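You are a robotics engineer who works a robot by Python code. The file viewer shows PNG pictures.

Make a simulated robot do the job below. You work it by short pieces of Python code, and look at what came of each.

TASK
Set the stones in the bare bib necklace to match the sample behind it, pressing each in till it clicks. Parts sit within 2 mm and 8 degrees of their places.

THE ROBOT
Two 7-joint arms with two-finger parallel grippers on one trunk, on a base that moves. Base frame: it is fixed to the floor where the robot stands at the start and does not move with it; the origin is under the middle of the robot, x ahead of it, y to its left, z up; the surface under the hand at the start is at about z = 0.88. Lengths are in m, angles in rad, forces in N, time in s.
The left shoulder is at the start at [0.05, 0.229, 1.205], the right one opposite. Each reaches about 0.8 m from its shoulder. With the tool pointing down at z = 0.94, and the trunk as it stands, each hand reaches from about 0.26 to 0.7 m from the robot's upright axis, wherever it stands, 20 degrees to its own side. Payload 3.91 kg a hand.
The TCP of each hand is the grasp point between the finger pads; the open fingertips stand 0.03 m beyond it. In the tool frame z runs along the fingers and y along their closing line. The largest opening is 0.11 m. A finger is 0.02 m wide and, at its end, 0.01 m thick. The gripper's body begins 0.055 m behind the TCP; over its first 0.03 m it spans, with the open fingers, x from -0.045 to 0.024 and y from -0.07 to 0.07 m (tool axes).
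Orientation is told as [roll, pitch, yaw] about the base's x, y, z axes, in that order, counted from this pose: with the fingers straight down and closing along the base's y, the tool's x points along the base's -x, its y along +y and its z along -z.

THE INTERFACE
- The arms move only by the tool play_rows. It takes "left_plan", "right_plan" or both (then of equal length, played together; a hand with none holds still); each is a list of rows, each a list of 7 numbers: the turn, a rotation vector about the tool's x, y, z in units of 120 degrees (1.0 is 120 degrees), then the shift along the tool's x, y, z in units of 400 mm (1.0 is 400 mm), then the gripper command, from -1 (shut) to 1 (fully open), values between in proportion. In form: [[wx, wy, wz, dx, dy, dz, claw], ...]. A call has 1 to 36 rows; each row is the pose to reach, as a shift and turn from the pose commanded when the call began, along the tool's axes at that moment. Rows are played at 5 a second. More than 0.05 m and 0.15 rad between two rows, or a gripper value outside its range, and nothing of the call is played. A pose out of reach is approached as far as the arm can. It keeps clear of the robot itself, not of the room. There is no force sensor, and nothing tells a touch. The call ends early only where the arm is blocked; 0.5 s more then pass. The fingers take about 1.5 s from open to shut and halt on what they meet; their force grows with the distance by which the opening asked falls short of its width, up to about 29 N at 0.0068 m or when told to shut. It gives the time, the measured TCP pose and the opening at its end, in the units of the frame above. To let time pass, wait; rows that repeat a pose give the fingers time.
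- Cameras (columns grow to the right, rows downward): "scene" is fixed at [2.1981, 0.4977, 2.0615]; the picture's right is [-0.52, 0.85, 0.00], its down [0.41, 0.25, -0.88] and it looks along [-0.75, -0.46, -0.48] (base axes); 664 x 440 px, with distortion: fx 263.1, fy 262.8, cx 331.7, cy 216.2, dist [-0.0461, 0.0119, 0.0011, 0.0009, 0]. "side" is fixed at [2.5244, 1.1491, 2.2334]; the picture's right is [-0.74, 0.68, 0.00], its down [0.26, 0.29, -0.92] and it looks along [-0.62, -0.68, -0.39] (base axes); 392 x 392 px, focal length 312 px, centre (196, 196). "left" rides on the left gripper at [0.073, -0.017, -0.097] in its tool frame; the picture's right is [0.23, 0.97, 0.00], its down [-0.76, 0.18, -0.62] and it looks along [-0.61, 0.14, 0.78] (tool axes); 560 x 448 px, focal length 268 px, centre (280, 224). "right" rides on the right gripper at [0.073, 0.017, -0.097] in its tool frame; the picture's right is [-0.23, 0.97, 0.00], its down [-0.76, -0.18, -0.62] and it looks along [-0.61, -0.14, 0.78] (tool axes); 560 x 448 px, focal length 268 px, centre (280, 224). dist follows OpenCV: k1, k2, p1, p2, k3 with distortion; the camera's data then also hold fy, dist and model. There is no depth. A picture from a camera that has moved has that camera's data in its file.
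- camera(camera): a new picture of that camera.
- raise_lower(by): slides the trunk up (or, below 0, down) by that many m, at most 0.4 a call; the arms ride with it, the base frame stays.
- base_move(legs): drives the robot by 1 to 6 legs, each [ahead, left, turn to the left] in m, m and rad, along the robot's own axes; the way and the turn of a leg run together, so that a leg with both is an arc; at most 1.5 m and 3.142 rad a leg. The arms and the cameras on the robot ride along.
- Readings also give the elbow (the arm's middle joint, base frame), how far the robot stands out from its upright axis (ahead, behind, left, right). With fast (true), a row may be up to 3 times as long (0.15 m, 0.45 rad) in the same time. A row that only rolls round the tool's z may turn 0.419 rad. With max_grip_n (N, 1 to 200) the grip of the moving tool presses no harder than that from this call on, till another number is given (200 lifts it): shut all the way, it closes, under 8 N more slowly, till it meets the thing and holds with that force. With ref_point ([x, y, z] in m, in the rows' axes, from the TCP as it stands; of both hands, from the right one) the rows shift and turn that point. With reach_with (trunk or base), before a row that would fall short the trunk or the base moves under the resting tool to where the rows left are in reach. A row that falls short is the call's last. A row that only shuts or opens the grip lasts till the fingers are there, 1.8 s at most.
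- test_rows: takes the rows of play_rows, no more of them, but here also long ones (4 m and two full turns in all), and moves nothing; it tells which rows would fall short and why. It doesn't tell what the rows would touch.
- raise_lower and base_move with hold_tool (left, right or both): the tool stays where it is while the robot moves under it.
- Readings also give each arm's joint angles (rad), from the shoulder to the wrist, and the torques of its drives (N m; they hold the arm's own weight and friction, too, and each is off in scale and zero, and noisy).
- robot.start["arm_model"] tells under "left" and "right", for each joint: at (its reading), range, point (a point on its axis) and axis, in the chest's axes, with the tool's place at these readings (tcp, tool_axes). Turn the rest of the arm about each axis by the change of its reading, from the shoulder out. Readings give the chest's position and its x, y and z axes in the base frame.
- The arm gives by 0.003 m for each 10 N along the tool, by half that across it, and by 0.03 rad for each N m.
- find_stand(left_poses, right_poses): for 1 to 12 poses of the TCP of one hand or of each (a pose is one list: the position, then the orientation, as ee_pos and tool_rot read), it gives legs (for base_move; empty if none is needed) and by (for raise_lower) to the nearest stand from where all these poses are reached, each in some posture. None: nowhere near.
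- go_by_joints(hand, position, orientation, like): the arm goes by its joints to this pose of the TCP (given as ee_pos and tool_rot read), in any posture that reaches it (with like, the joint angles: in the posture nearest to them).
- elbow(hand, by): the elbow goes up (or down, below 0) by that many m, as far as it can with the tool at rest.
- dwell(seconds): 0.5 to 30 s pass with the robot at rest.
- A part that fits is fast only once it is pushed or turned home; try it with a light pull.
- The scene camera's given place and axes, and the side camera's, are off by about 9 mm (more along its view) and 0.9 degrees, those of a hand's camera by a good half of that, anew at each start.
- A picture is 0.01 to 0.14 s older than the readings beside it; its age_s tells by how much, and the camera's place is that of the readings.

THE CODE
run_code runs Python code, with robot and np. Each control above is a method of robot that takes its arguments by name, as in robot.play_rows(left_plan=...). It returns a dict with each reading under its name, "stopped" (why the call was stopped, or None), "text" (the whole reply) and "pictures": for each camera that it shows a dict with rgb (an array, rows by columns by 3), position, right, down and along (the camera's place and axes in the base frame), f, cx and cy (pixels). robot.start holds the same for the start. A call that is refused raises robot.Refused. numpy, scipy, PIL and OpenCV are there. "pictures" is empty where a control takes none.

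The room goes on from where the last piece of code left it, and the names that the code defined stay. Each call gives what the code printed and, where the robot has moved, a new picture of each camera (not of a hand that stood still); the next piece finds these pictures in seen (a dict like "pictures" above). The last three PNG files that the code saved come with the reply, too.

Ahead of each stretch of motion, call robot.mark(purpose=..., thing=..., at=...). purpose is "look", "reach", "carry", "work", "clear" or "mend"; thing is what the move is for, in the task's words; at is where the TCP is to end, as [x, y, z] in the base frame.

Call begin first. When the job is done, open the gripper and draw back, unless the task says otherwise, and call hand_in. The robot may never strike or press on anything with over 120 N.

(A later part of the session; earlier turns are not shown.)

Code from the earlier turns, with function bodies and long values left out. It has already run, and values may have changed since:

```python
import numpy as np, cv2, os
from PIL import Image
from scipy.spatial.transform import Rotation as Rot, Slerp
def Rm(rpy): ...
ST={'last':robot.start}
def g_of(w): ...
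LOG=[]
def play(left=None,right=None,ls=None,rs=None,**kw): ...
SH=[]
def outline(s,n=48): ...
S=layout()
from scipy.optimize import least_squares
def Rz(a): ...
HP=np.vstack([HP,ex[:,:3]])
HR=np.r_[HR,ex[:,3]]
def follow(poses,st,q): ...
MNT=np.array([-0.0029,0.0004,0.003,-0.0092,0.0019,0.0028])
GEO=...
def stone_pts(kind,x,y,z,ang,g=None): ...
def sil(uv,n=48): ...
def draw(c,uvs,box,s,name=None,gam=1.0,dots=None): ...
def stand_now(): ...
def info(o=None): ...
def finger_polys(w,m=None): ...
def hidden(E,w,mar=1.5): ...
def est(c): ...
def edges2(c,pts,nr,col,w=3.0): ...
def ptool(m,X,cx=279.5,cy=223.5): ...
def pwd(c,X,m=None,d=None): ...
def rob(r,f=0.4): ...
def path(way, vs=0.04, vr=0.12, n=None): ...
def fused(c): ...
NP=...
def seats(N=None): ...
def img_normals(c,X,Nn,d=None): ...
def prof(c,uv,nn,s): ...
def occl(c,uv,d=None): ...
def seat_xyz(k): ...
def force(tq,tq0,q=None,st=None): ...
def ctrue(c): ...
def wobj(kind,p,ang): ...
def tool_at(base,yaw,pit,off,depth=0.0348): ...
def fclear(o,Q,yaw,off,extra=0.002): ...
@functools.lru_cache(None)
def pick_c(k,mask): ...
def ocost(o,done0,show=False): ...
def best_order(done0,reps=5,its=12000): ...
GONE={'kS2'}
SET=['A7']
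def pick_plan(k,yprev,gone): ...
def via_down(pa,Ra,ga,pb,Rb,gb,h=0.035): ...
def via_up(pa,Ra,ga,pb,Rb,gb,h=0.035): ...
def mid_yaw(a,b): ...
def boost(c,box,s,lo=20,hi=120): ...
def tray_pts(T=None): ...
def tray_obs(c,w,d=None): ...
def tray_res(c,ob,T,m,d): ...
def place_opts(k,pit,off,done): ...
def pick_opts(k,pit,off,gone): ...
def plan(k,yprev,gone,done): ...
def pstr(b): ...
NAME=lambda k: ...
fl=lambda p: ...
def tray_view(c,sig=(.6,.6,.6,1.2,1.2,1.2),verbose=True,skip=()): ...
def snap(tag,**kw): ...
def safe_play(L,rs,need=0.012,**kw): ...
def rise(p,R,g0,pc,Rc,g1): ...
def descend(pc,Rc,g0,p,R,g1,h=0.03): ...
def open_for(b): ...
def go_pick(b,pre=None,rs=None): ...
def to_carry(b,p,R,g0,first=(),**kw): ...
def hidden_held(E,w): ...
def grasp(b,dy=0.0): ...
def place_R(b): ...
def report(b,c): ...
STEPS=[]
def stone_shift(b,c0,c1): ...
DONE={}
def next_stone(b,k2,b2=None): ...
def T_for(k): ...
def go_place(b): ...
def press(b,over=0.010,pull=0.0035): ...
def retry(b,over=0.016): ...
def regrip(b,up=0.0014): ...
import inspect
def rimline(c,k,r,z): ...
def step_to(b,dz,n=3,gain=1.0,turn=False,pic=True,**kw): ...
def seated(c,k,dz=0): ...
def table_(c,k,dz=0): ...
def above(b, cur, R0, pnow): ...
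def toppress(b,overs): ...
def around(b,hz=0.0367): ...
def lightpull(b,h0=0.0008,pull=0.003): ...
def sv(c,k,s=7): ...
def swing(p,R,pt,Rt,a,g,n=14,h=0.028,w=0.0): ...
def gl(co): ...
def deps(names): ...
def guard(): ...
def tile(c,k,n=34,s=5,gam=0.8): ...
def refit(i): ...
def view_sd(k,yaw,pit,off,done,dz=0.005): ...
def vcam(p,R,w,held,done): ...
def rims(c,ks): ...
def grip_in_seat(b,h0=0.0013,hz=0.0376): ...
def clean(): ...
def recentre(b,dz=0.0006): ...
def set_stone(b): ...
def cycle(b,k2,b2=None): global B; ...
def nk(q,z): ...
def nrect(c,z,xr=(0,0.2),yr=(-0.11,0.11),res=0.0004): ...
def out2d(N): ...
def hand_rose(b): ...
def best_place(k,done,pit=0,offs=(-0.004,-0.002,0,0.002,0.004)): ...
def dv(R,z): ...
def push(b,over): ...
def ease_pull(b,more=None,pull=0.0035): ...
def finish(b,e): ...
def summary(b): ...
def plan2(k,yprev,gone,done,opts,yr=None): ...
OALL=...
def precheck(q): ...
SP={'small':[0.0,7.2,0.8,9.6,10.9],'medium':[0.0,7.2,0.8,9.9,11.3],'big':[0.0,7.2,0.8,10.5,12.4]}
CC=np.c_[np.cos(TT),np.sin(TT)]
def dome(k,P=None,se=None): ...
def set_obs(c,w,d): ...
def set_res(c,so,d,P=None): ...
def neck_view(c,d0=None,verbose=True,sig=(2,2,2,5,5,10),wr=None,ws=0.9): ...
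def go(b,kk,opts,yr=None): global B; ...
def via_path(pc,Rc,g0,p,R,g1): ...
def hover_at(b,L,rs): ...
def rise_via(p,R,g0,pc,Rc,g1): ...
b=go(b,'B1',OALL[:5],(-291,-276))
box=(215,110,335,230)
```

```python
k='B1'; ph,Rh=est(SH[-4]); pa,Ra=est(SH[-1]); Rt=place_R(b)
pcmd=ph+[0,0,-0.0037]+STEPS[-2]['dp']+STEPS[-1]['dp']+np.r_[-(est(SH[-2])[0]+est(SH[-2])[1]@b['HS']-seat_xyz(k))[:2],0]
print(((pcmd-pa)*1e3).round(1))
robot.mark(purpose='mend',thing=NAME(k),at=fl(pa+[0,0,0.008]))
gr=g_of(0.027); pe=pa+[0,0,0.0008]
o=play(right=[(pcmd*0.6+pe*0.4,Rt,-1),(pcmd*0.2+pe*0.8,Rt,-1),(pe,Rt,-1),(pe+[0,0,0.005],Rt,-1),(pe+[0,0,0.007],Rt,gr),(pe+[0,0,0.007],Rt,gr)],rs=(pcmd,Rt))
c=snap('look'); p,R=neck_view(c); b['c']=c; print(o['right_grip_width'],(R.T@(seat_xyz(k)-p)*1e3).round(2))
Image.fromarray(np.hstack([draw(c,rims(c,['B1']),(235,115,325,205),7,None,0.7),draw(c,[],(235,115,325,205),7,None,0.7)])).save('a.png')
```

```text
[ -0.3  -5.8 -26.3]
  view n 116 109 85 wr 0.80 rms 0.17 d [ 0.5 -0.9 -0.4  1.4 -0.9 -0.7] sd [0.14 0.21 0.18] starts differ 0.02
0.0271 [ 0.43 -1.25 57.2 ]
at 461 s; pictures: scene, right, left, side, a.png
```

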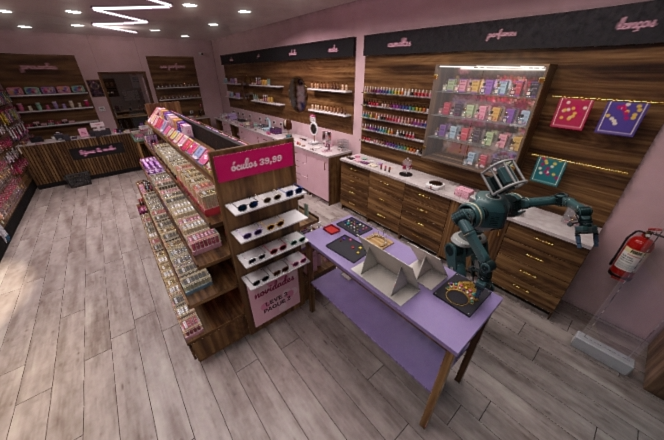

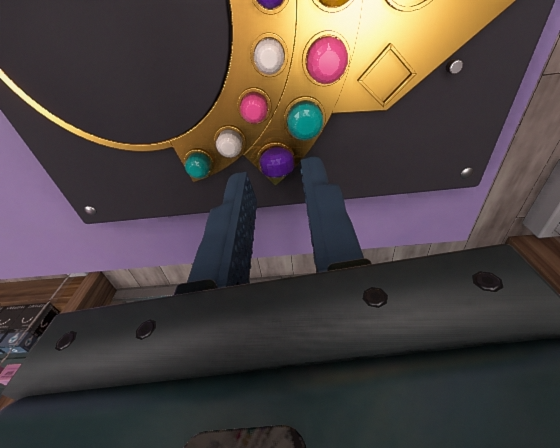

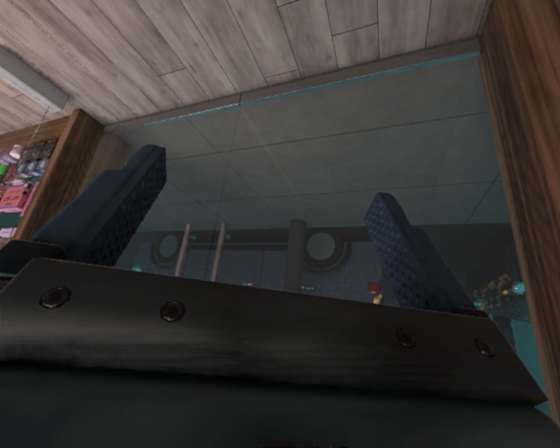

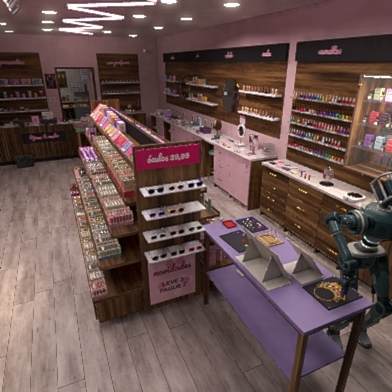

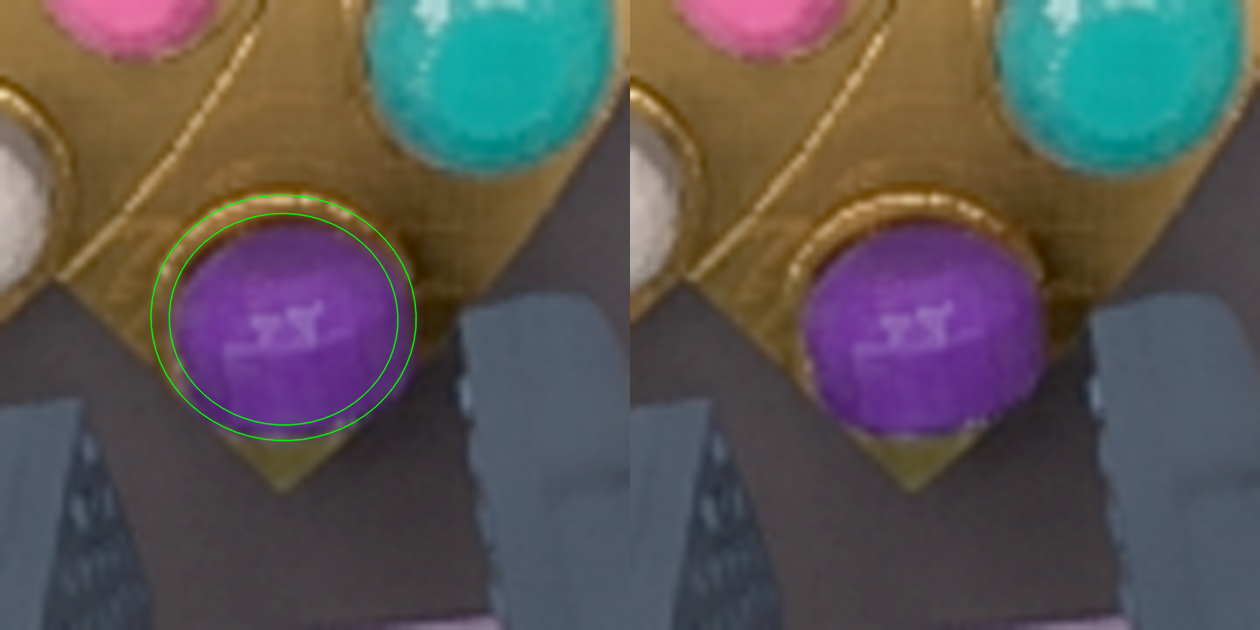

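```python
def enh(c,box,s):
    x0,y0,x1,y1=box; a=c['rgb'][y0:y1,x0:x1].astype(float); g=a[...,0]*0.4+a[...,2]*0.4+a[...,1]*0.2
    m=(a[...,2]>a[...,1]*1.6); lo,hi=np.percentile(g[m],[1,97]); g=np.clip((g-lo)/(hi-lo),0,1)
    return cv2.resize((np.dstack([g]*3)*255).astype(np.uint8),None,fx=s,fy=s,interpolation=cv2.INTER_LANCZOS4)
Image.fromarray(np.hstack([enh(c,(253,138,299,184),14),draw(c,[],(253,138,299,184),14,None,0.8)])).save('a.png')
```

```text
at 461 s; pictures: a.png
```

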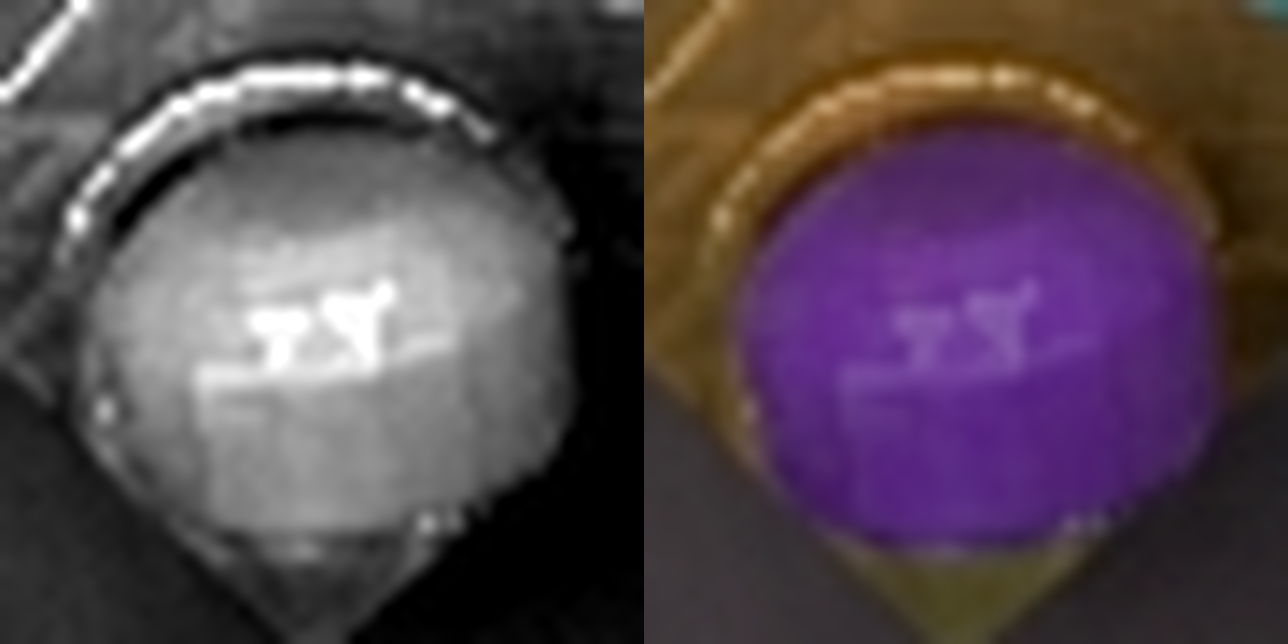

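```python
def local_dome(kind):
    P_=SP[kind]; r=GEO[kind][0]; return np.vstack([np.c_[CC*r*f,np.full(48,h*1e-3)] for f,h in((1,0),(1,7.5),(0.78,P_[3]-0.4),(0.55,P_[4]))])
LD=local_dome('medium'); s0=seat_xyz('B1'); p,R=est(c); az0=np.arctan2(R[1,0],R[0,0])
def side_pose(x):
    Rs=Rz(az0+x[2])@Rot.from_euler('y',np.pi/2+x[3]).as_matrix(); X=(LD-[0,0,0.00375])@Rs.T; cen=np.r_[s0[:2]+x[:2]*1e-3,s0[2]-X[:,2].min()+x[4]*1e-3]; return X+cen,cen,Rs
x=np.zeros(5)
for w_ in(5,3,2,2):
    uv=pwd(c,side_pose(x)[0]); pts,nr=sil(uv,48); E,ok=edges2(c,pts,nr,'purple',w_); idx=(nr[ok]@uv.T).argmax(1)
    r_=least_squares(lambda a:np.r_[rob(((E[ok]-pwd(c,side_pose(a)[0][idx]))*nr[ok]).sum(1)/0.6),a[3]/0.15,a[4]/0.3],x); x=r_.x
print(x.round(2),ok.sum(),np.sqrt(np.mean(r_.fun**2))*0.6); X,cen,Rs=side_pose(x); print((R.T@(cen-p)*1e3).round(1),np.degrees(x[2:4]))
uv=pwd(c,X); Image.fromarray(draw(c,[sil(uv)[0],uv[48:96],uv[144:]],(253,138,299,184),14,None,0.8)).save('a.png')
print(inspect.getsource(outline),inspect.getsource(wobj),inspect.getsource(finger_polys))
```

```text
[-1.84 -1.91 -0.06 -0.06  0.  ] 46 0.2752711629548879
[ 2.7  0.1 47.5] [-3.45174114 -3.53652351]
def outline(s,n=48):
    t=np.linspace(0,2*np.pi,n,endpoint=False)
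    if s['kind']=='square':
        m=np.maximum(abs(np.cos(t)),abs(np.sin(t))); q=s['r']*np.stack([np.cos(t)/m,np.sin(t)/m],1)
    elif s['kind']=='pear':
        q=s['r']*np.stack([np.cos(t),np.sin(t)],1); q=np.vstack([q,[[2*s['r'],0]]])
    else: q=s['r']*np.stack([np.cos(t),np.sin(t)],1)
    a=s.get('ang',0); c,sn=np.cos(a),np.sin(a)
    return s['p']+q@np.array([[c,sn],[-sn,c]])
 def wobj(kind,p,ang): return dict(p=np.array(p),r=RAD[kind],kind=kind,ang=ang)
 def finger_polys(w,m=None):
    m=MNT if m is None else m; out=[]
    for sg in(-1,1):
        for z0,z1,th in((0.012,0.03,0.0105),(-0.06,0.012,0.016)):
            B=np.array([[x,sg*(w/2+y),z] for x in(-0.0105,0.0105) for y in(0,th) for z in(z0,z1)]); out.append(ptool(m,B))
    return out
at 461 s; pictures: a.png
```

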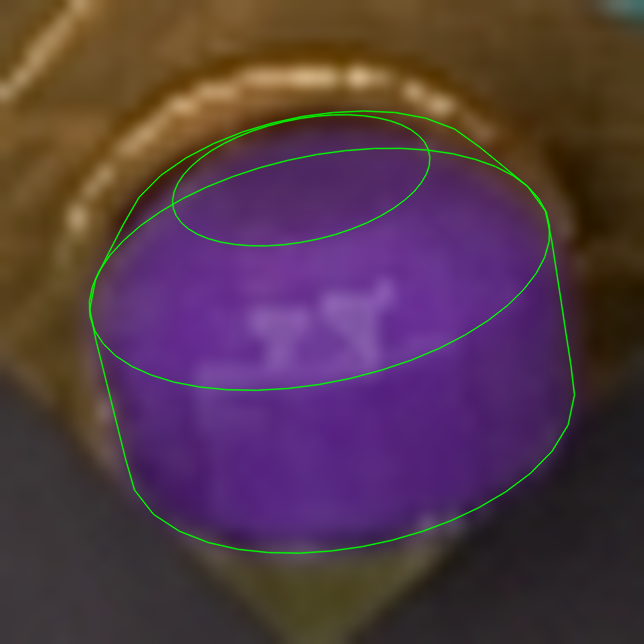

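```python
yg=np.radians(-282)+x[2]*0.8; se=seats(); Qn=np.vstack([outline(wobj(S[j]['kind'],*se[j])) for j in SET]); ob_=wobj('medium',cen[:2],0)
for pit in(0,-0.15,-0.25):
    print(pit,[(int(off*1e3),round(min(fclear(ob_,Qn,yg,off+pit*(h_-0.0095),0.0025) for h_ in(0.005,0.008))*1e3,1)) for off in(-0.002,-0.001,0,0.001,0.002,0.003,0.004)])
# pad height: from the screws/pad are unknown, so use the plate's side wall as seen in the A1 picture
cw=refit(115); t=NP['yaw']+np.radians(np.arange(-78,-66,1.5)); Cn=np.array([NP['cx'],NP['cy']]); U=[pwd(cw,np.c_[Cn+NP['Rin']*np.c_[np.cos(t),np.sin(t)],np.full(len(t),NP['zr']-h_)]) for h_ in(0,0.002,0.004,0.006)]
Image.fromarray(draw(cw,[],(255,185,305,215),20,None,0.5,np.vstack(U))).save('a.png')
qn=np.array(ST['last']['right_joint angles']); RC=np.r_[Cn,0.892]
for y_ in(-282,-250,-220,-195):
    Rl=Rm([0,0.7,np.radians(y_)]); pl=RC+[0,0,0.014]-Rl@np.array([0.002,0,0.0295]); Ls=[(pl+[0,0,0.03],Rm([0,f*0.7,np.radians(-282+f*(y_+282))]),-1) for f in np.linspace(0,1,10)]+[(pl,Rl,-1)]
    r_=follow(Ls,stand_now(),qn); print(y_,r_[0].round(2),np.round(r_[1:4],3),'lowest hand point',round(((pl+HP@Rl.T)[:,2]-HR)[HP[:,2]<-0.04].min()-0.892,3),r_[4][:,2].round(2))
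```

```text
0 [(-2, np.float64(-2.7)), (-1, np.float64(-1.8)), (0, np.float64(-1.4)), (1, np.float64(-0.8)), (2, np.float64(0.0)), (3, np.float64(0.7)), (4, np.float64(1.7))]
-0.15 [(-2, np.float64(-2.5)), (-1, np.float64(-1.6)), (0, np.float64(-1.2)), (1, np.float64(-0.7)), (2, np.float64(0.0)), (3, np.float64(0.9)), (4, np.float64(1.9))]
-0.25 [(-2, np.float64(-2.3)), (-1, np.float64(-1.6)), (0, np.float64(-1.0)), (1, np.float64(-0.5)), (2, np.float64(0.1)), (3, np.float64(1.1)), (4, np.float64(2.0))]
-282 [-1.13  2.41  0.11  1.2  -0.97  1.37  2.68] [0.026 0.055 0.089] lowest hand point 0.048 [1.2  1.2  1.23 1.29 1.23 1.09 1.05]
-250 [-1.06  2.46  0.06  1.46 -1.29  1.14  2.55] [0.    0.051 0.091] lowest hand point 0.048 [1.2  1.2  1.24 1.3  1.24 1.07 1.03]
-220 [-0.9   2.42 -0.07  1.79 -1.79  0.93  2.56] [0.    0.044 0.089] lowest hand point 0.048 [1.2  1.2  1.25 1.33 1.25 1.07 1.03]
-195 [-0.72  2.24 -0.19  1.98 -2.3   0.87  2.47] [0.    0.035 0.085] lowest hand point 0.048 [1.2  1.2  1.25 1.33 1.25 1.07 1.03]
at 461 s; pictures: a.png
```

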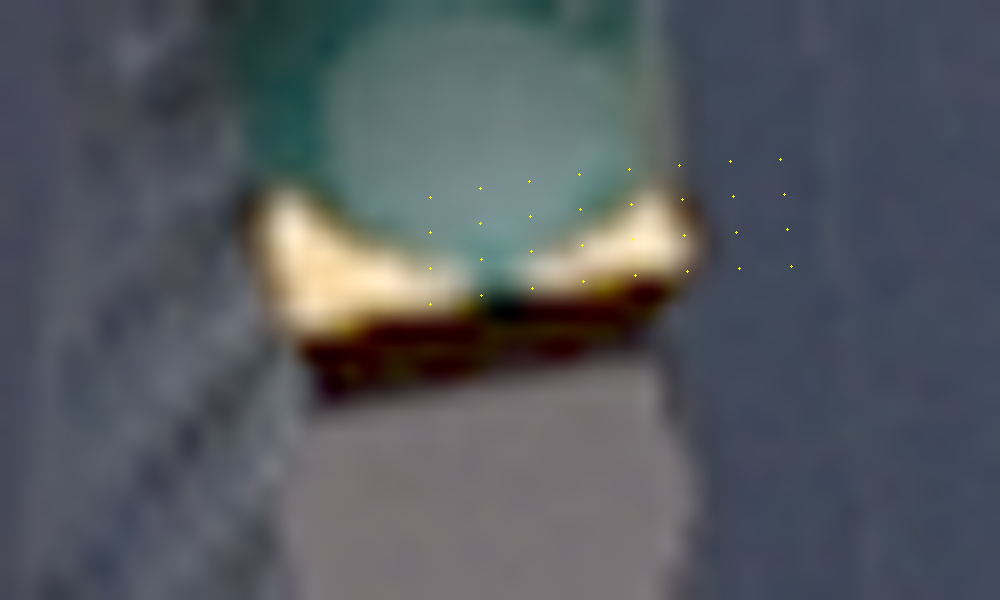

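```python
VS=[refit(115),refit(146),refit(172),DONE['B6']['ce'],DONE['B3']['ce'],c]
def boss_obs(cc,zb,rb,cb):
    t=np.radians(np.arange(0,360,3)); n=np.c_[np.cos(t),np.sin(t),0*t]; X=np.r_[cb,zb]+n*rb; uv,nn,ppm=img_normals(cc,X,n,cc['d'])
    s=np.arange(-7,7.01,0.125); V=prof(cc,uv,nn,s); ref=np.median(V[:,:16],1,keepdims=True); low=V<0.62*ref; i=low.argmax(1); ok=low.any(1)&(i>16)&~occl(cc,uv,cc['d'])&~occl(cc,uv-nn*7,cc['d'])&((X-cc['position'])@cc['along']>0.04)&(V.max(1,where=np.arange(len(s))[None]<i[:,None],initial=0)<1.25*ref[:,0])
    return t[ok],(uv+nn*s[i][:,None])[ok],nn[ok]
xb=np.array([0,0,58,2.]); 
for it in range(3):
    OBb=[boss_obs(cc,NP['zr']+xb[3]*1e-3,xb[2]*1e-3,Cn) for cc in VS]
    def f_(a):
        out=[]
        for j,(cc,(t,E,nn)) in enumerate(zip(VS,OBb)):
            cb=Cn+a[2+2*j:4+2*j]*1e-3; X=np.c_[cb+a[0]*1e-3*np.c_[np.cos(t),np.sin(t)],np.full(len(t),NP['zr']+a[1]*1e-3)]; out.append(((E-pwd(cc,X))*nn).sum(1))
        return np.r_[rob(np.concatenate(out)/0.6),a[2:]/0.7]
    r_=least_squares(f_,np.r_[xb[2:],np.zeros(2*len(VS))]); xb[2:]=r_.x[:2]; print(r_.x.round(1),[len(o_[0]) for o_ in OBb],np.sqrt(np.mean(r_.fun**2))*0.6)
Image.fromarray(np.vstack([np.hstack([nrect(cc,NP['zr'],(-0.075,0.075),(-0.075,0.075),0.0004) for cc in VS[i:i+3]]) for i in(0,3)])).save('a.png')
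```

```text
[58.   1.7 -0.  -0.2 -0.  -0.5  0.5 -0.9 -0.4  0.1 -0.8  1.1 -0.1  0.9] [20, 26, 50, 32, 32, 22] 0.2395736379574443
[58.   1.7 -0.  -0.2 -0.  -0.5  0.5 -0.9 -0.4  0.1 -0.8  1.1 -0.1  0.9] [20, 27, 50, 32, 32, 22] 0.23896895990371872
[58.   1.7 -0.  -0.2 -0.  -0.5  0.5 -0.9 -0.4  0.1 -0.8  1.1 -0.1  0.9] [20, 27, 50, 32, 32, 22] 0.23792312534043603
at 461 s; pictures: a.png
```

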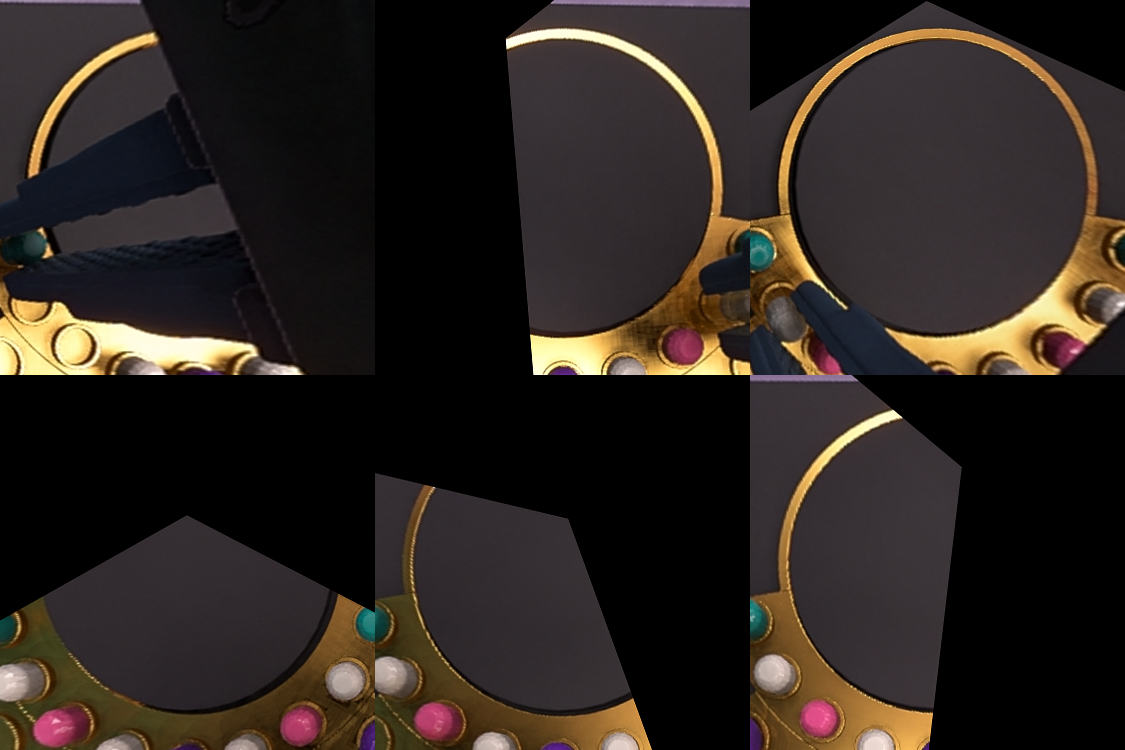

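```python
ZB=NP['zr']+0.0019; HSs=np.array([0.004,-0.00025,0.0295]); Rg=Rm([0,-0.25,yg]); pg=cen-Rg@HSs; go_=g_of(0.024); p,R=est(c)
robot.mark(purpose='mend',thing=NAME('B1'),at=fl(pg))
Rh=Rot.from_matrix([R,Rg]).mean().as_matrix(); p1=pg+[0,0,0.0095]
o=safe_play([((p+p1)/2+[0,0,0.001],Rh,go_),(p1,Rg,go_)],(p,R)); info()
c=snap('look'); p,R=neck_view(c); b['c']=c; print((R.T@(cen-p)*1e3).round(2),'wanted',(Rg.T@(cen-p1)*1e3).round(2))
uv=pwd(c,side_pose(x)[0]); Image.fromarray(draw(c,[sil(uv)[0]],(215,110,345,215),7,None,0.8)).save('a.png')
```

```text
t 461.9 tcp [0.8163, 0.6452, 0.9442] rot [0.004, -0.248, 1.308] w 0.0238 q [-0.599, 2.014, 0.009, 1.709, -1.136, 0.688, 2.876] elb [0.6741, 0.3924, 1.3005] sw 50 st [0.183 0.575 0.942] zc 1.2035
  view n 82 81 73 wr 0.25 rms 0.16 d [-0.7 -1.3 -0.8  2.2 -1.4 -0.4] sd [0.13 0.23 0.2 ] starts differ 0.01
[ 5.95 -1.13 39.5 ] wanted [ 6.35 -0.25 38.7 ]
at 462 s; pictures: scene, right, side, a.png
```

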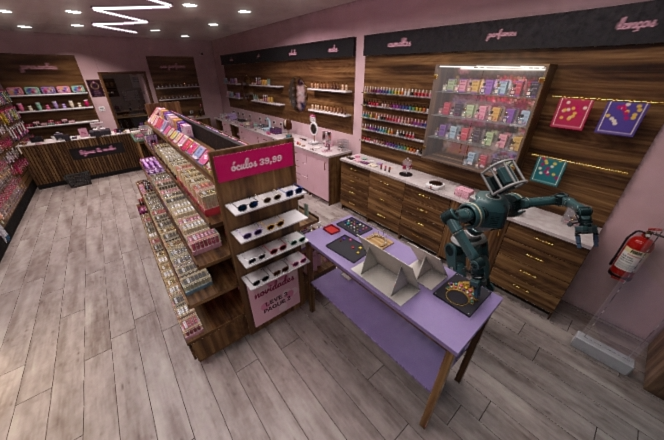

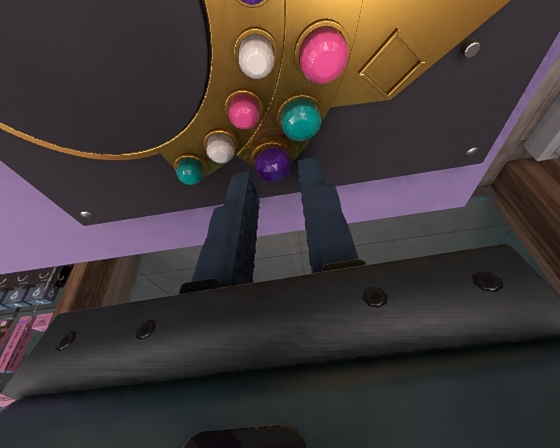

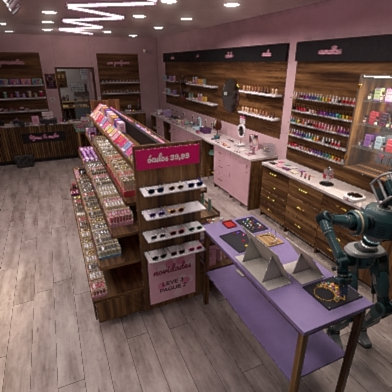

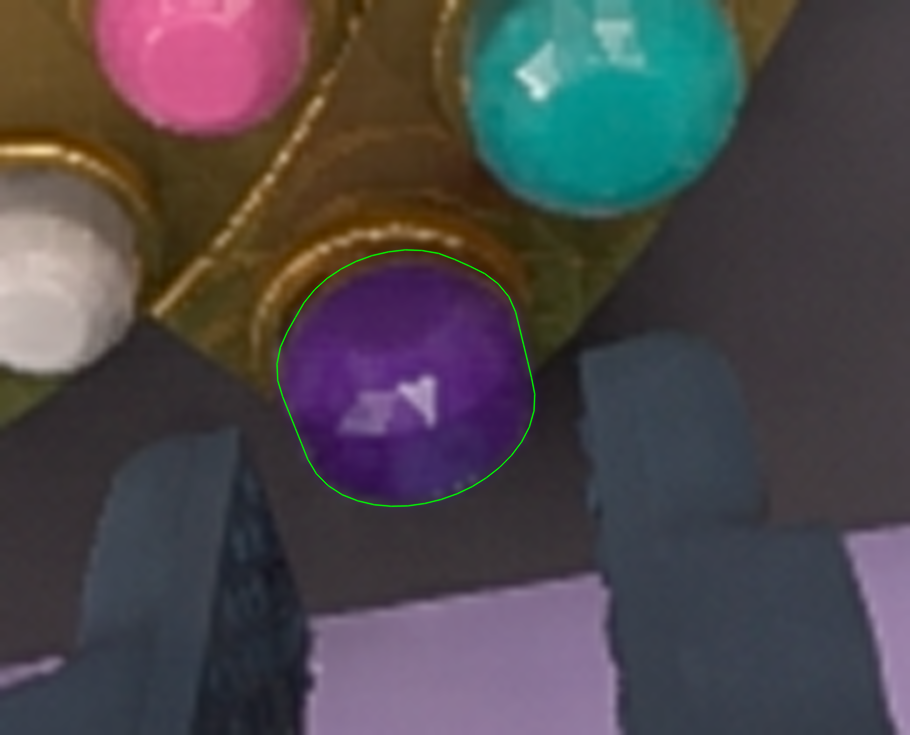

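```python
o=play(right=[(pg+[0,0,0.008],Rg,go_),(pg+[0,0,0.003],Rg,go_),(pg,Rg,go_),(pg,Rg,-1)],rs=(p,R),max_grip_n=15)
c=snap('sidegrip'); p,R=neck_view(c); b['c']=c; hs=R.T@(cen-p); print((hs*1e3).round(2),o['right_grip_width'])
uv=pwd(c,side_pose(x)[0]); Image.fromarray(draw(c,[sil(uv)[0]],(215,120,345,225),7,None,0.8)).save('a.png')
```

```text
view n 84 79 81 wr 0.25 rms 0.17 d [ 0.5 -0.3 -1.7  0.6 -0.6  0.3] sd [0.1  0.15 0.16] starts differ 0.01
[ 3.8  -0.27 28.74] 0.0181
at 463 s; pictures: scene, right, side, a.png
```

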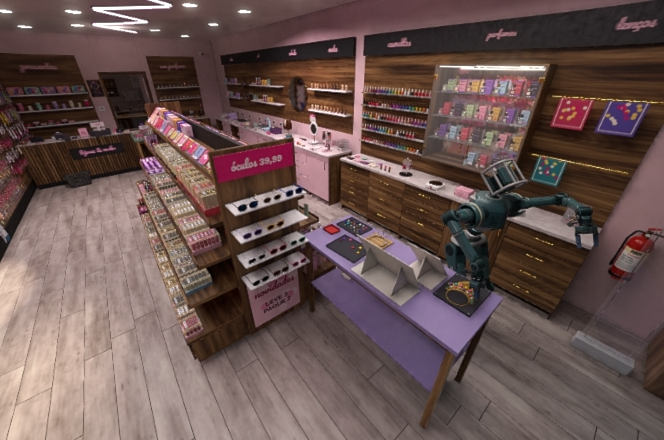

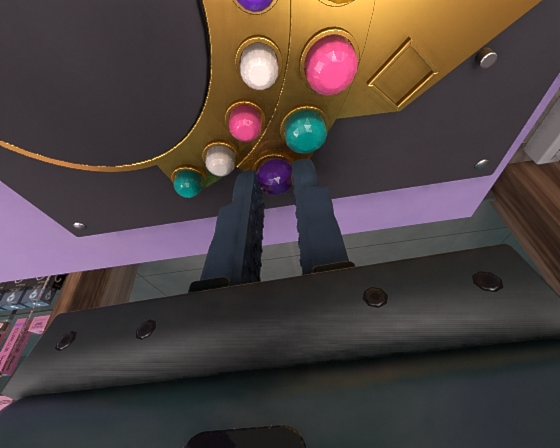

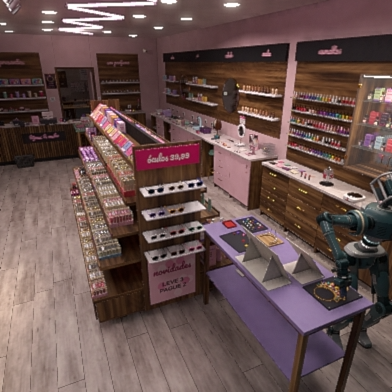

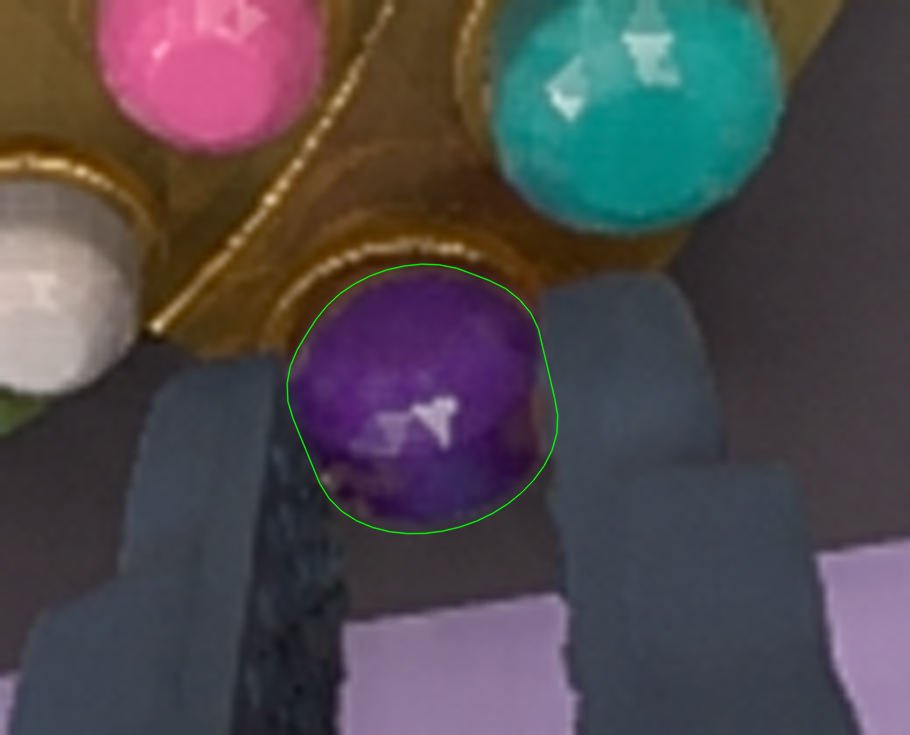

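```python
XH=(side_pose(x)[0]-p)@R; axh=R.T@side_pose(x)[2][:,2]
spot=np.r_[Cn+0.012*(s0[:2]-Cn)/np.linalg.norm(s0[:2]-Cn),ZB]; Rl=Rm([0,0.62,np.radians(-238)])
corner=np.array([[-0.010,0,0.033]]); low=min((corner@Rl.T)[0,2],(XH@Rl.T)[:,2].min()); pl=np.r_[spot[:2]-(Rl@hs)[:2],ZB-low+0.001]
print('stone tilt %.0f deg, its drop %.1f mm'%(np.degrees(np.arccos((Rl@axh)[2])),((pl+XH@Rl.T)[:,2].min()-ZB)*1e3))
robot.mark(purpose='mend',thing=NAME('B1'),at=fl(pl))
L=[(p+[0,0,0.005],R,-1),(p+[0,0,0.018],R,-1)]+path([(p+[0,0,0.018],R,-1),(pl+[0,0,0.025],Rl,-1),(pl+[0,0,0.006],Rl,-1)],vs=0.04,vr=0.13)
print([round(float((a+np.vstack([corner,XH])@r.T)[:,2].min()-NP['zr'])*1e3) for a,r,_ in L])
o=safe_play(L,(p,R)); info(); b['tq0']=np.array(o['right_joint torques'])
c=snap('lean',held=XH); p,R=neck_view(c); b['c']=c; pf,Rf=fused(c); print(((p-pl)*1e3).round(1),((pf-pl)*1e3).round(1))
Image.fromarray(draw(c,[sil(ptool(MNT,XH))[0]],(215,120,345,225),5,None,0.8)).save('a.png')
```

```text
stone tilt 37 deg, its drop 3.8 mm
[5, 18, 18, 18, 19, 19, 21, 22, 24, 26, 27, 28, 9]
t 466.5 tcp [0.8469, 0.5802, 0.9363] rot [-0.005, 0.631, 2.122] w 0.018 q [-0.949, 2.354, 0.106, 1.616, -1.513, 1.117, 2.519] elb [0.6894, 0.5083, 1.317] sw 31 st [0.184 0.576 0.942] zc 1.2053
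  view n 20 167 78 wr 1.00 rms 0.18 d [ 0.   1.4 -0.4  4.   1.4 -3.9] sd [0.18 0.23 0.17] starts differ 0.00
[-0.3  1.1  6.2] [ 0.1 -0.5  6.4]
at 466 s; pictures: scene, right, side, a.png
```

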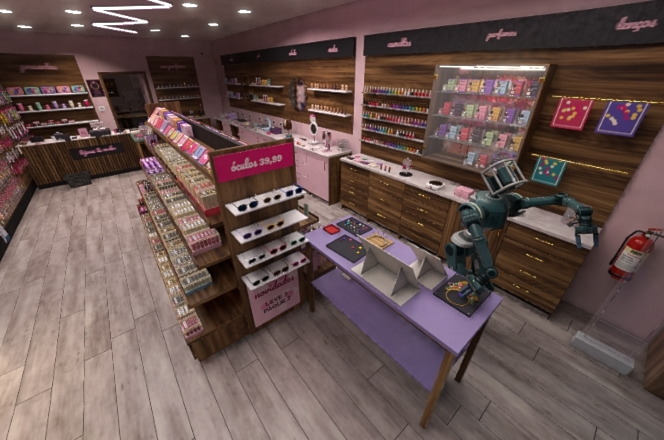

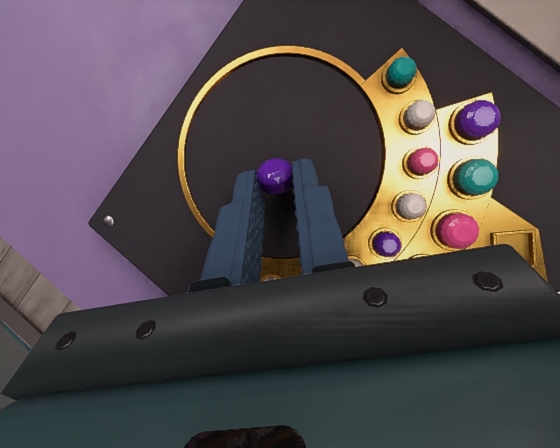

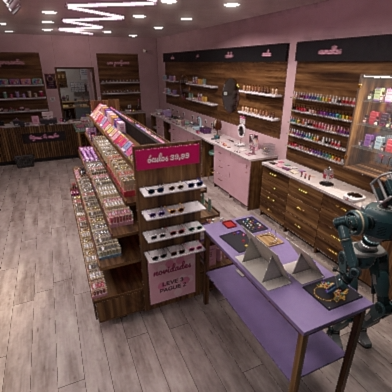

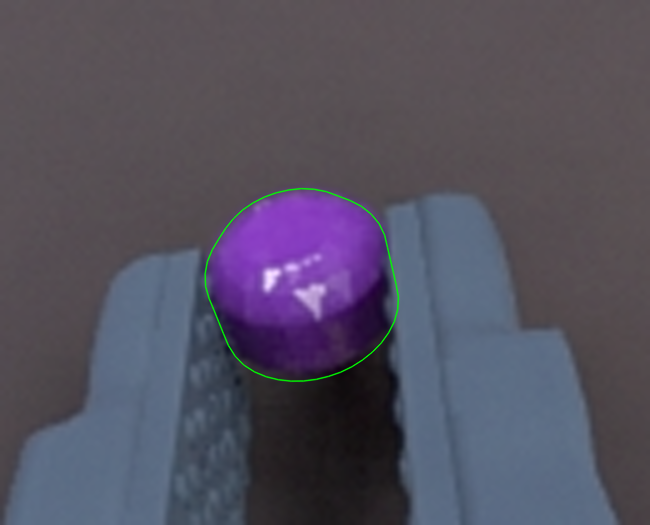

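```python
pt=np.r_[p[:2],pl[2]-0.0004]; go_=g_of(0.030)
o=play(right=[((p+pt)/2,R,-1),(pt,R,-1),(pt,R,g_of(0.0215)),(pt,R,g_of(0.026)),(pt+[0,0,0.001],R,go_)],rs=(p,R))
c=snap('tipped'); p,R=neck_view(c,b['c']['d']); b['c']=c; print(o['right_grip_width'],((p-pl)*1e3).round(1))
Image.fromarray(draw(c,[],(215,120,345,225),6,None,0.8)).save('a.png')
```

```text
view n 20 163 87 wr 0.83 rms 0.17 d [-0.6  1.2 -0.   3.5  1.4 -1.2] sd [0.17 0.21 0.17] starts differ 0.00
0.0301 [0.2 2.3 1.5]
at 468 s; pictures: scene, right, side, a.png
```

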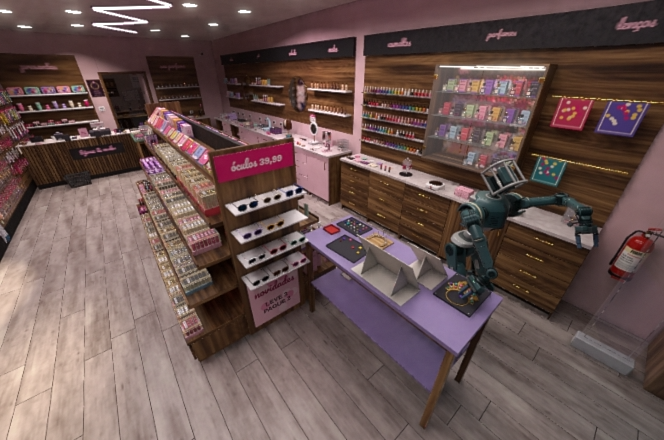

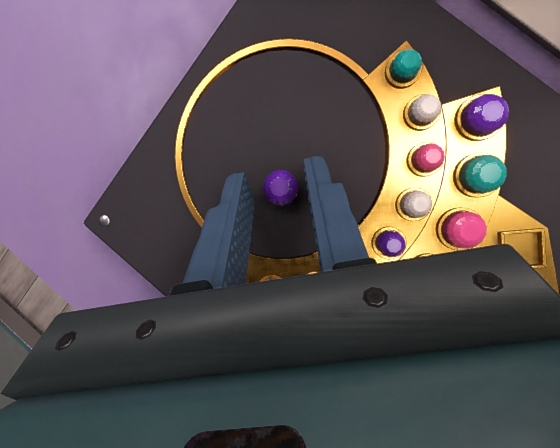

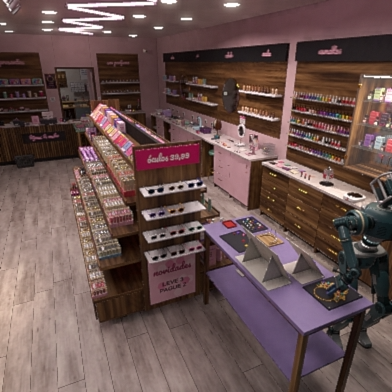

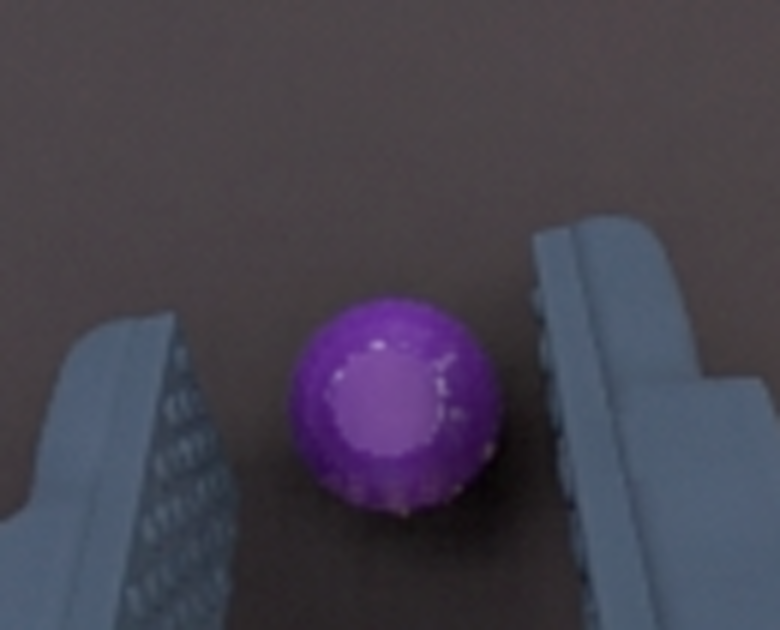

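```python
def fit_loose(views,kind,col,x0,fz=False):
    xx=np.array(x0,float)
    for w_ in(8,4,2,2):
        OB=[]
        for cc in views:
            uv=pwd(cc,stone_pts(kind,*xx,0)); pts,nr=sil(uv,48); ok=~hidden(pts+nr*3,cc['w'],1.5); E,kk=edges2(cc,pts[ok],nr[ok],col,w_); OB.append((E[kk],nr[ok][kk],(nr[ok][kk]@uv.T).argmax(1)))
        r=least_squares(lambda a:np.r_[rob(np.concatenate([((E-pwd(cc,stone_pts(kind,*(xx+a*1e-3),0)[i]))*n).sum(1) for cc,(E,n,i) in zip(views,OB)])/0.6),(xx[2]*1e3+a[2]-x0[2]*1e3)/(2 if fz else 0.01)],np.zeros(3)); xx=xx+r.x*1e-3
    print('  fit',(xx*1e3).round(2),[len(o[0]) for o in OB],'rms %.2f'%(np.sqrt(np.mean(r.fun**2))*0.6)); return xx
ct=c; xs=fit_loose([ct],'medium','purple',np.r_[(p+R@np.array([-0.003,0.002,0.034]))[:2],ZB])
b['yp']=np.radians(-262); b['off']=0.003; pg,Rg=tool_at(xs,b['yp'],0,b['off'],0.0355); ph=pg+[0,0,0.012]; go_=g_of(0.029)
L=[(p+[0,0,0.008],R,go_)]+path([(p+[0,0,0.008],R,go_),(ph+[0,0,0.003],Rot.from_matrix([R,Rg]).mean().as_matrix(),go_),(ph,Rg,go_)],vs=0.04,vr=0.13)
FT=np.array([[sx*0.010,0,0.033] for sx in(-1,1)]); print([round(float((a+FT@r.T)[:,2].min()-ZB)*1e3) for a,r,_ in L])
robot.mark(purpose='mend',thing=NAME('B1'),at=fl(pg)); o=safe_play(L,(p,R)); info()
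c=snap('over'); p,R=neck_view(c); b['c']=c; xs2=fit_loose([ct,c],'medium','purple',xs,True); print('disc over plate',(xs2[2]-NP['zr'])*1e3)
Image.fromarray(np.hstack([draw(cc,[sil(pwd(cc,stone_pts('medium',*xs2,0)))[0]],(235,130,325,220),6,None,0.8) for cc in(ct,c)])).save('a.png')
```

```text
fit [854.14 570.43 896.41] [48] rms 0.17
[11, 12, 13, 15, 16, 15, 15, 15]
t 470.3 tcp [0.8526, 0.5724, 0.9443] rot [0.005, 0.0, 1.714] w 0.0301 q [-0.649, 1.909, 0.115, 1.513, -1.22, 1.052, 2.347] elb [0.6821, 0.3734, 1.2782] sw 56 st [0.184 0.576 0.942] zc 1.2052
  view n 140 106 127 wr 0.25 rms 0.15 d [ 0.2  0.4 -0.3  0.4 -0.4  1.4] sd [0.12 0.17 0.11] starts differ 0.02
  fit [853.99 570.46 897.4 ] [48, 48] rms 0.15
disc over plate 2.8926572451204446
at 470 s; pictures: scene, right, side, a.png
```

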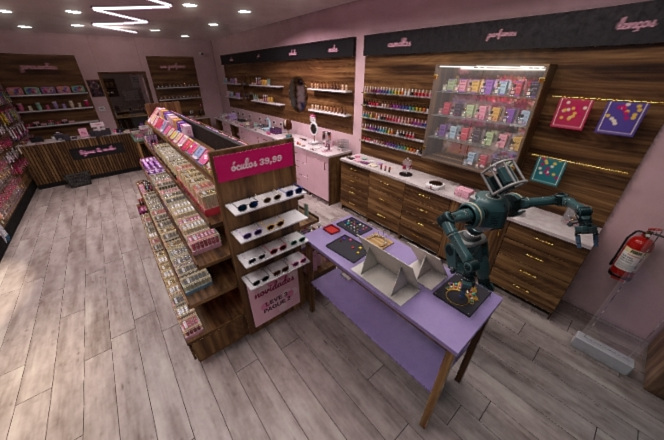

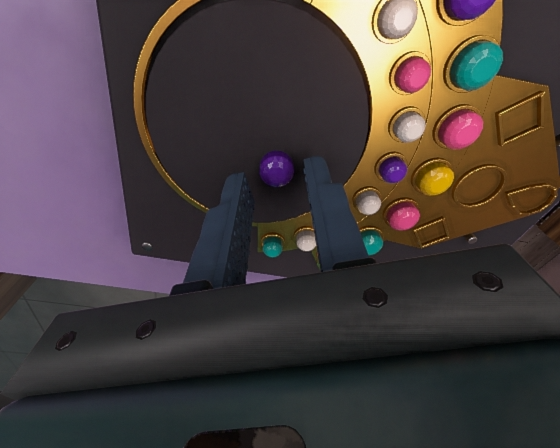

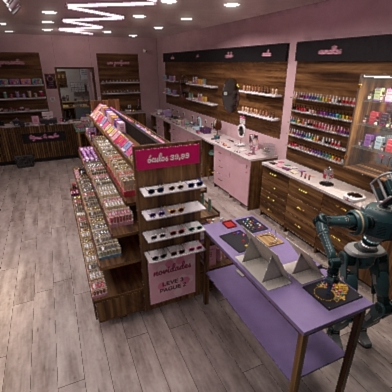

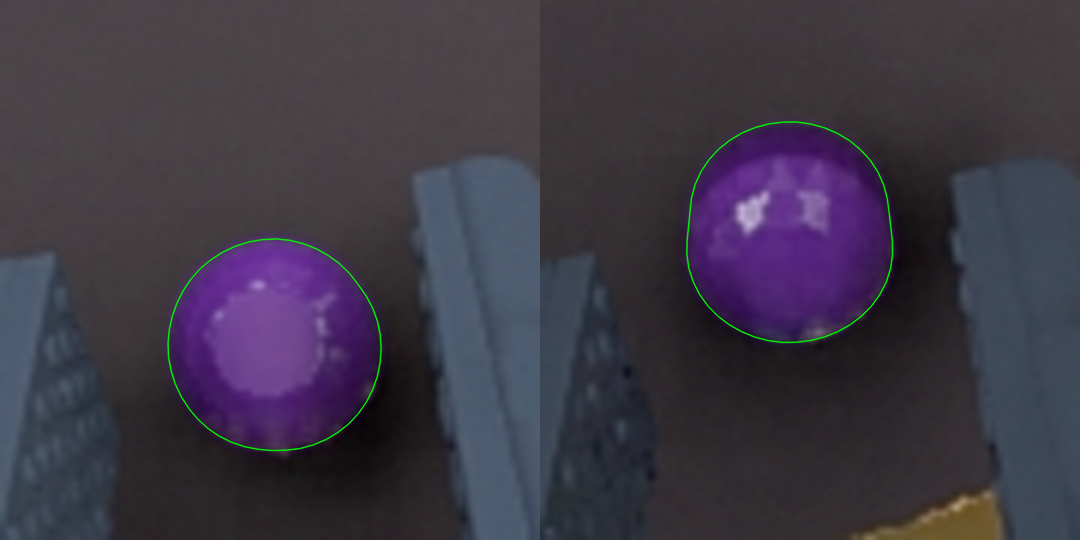

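```python
xs3=fit_loose([c],'medium','purple',np.r_[xs2[:2],NP['zr']+0.0025]); pg,Rg=tool_at(xs3,b['yp'],0,b['off'],0.0357)
o=play(right=[(pg+[0,0,0.009],Rg,go_),(pg+[0,0,0.003],Rg,go_),(pg,Rg,go_),(pg,Rg,-1)],rs=(p,R),max_grip_n=22)
c=snap('grip'); p,R=neck_view(c); xs4=fit_loose([c],'medium','purple',xs3); hs=R.T@(xs4-p); print((R.T@(xs3-p)*1e3).round(2),(hs*1e3).round(2),o['right_grip_width'])
hs[1]=-0.00025; b['cg']=c; b['Rrel']=R.T; b['HS']=hs; b['held']=stone_pts('medium',0,0,0,0)@b['Rrel'].T+hs; b['y']=np.radians(-282); b.pop('strip',None)
assert 0.0168<o['right_grip_width']<0.0185
Rt=place_R(b); pt=seat_xyz('B1')-Rt@hs; robot.mark(purpose='carry',thing=NAME('B1'),at=fl(pt))
L=[(p+[0,0,0.005],R,-1)]+path([(p+[0,0,0.005],R,-1),(p*0.8+pt*0.2+[0,0,0.021],R,-1),(pt+[0,0,0.023],Rt,-1)],vs=0.04,vr=0.13)+[(pt+[0,0,0.019],Rt,-1),(pt+[0,0,0.0125],Rt,-1)]
print([round(float((a+r@hs)[2]-NP['zr'])*1e3) for a,r,_ in L])
o=safe_play(L,(p,R)); info(); b['tq0']=np.array(o['right_joint torques'])
c=snap('hover',held=b['held']); neck_view(c); b['c']=c; e=report(b,c)
Image.fromarray(np.hstack([draw(cc,[sil(ptool(MNT,b['held']))[0]],(235,130,325,220),6,None,0.8) for cc in(b['cg'],c)])).save('a.png')
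```

```text
fit [854.02 570.68 897.01] [48] rms 0.16
  view n 116 105 122 wr 0.25 rms 0.17 d [ 0.5  0.2 -0.7 -0.1 -0.8 -1.3] sd [0.11 0.14 0.1 ] starts differ 0.00
  fit [854.46 570.65 897.01] [22] rms 0.21
[ 2.41  0.19 35.75] [ 2.5  -0.25 35.75] 0.018
[7, 23, 23, 23, 23, 19, 12]
t 474.0 tcp [0.8197, 0.6541, 0.9419] rot [-0.004, 0.001, 1.362] w 0.0179 q [-0.841, 2.142, 0.229, 1.567, -1.105, 0.93, 2.873] elb [0.6897, 0.4396, 1.3044] sw 46 st [0.184 0.576 0.942] zc 1.2052
  view n 90 103 85 wr 0.93 rms 0.18 d [-0.3 -0.3 -1.2  1.4  0.1 -1.9] sd [0.12 0.18 0.17] starts differ 0.01
  stone-seat [-0.62  0.89 12.35] tilt mrad [-0.  2.]
at 474 s; pictures: scene, right, side, a.png
```

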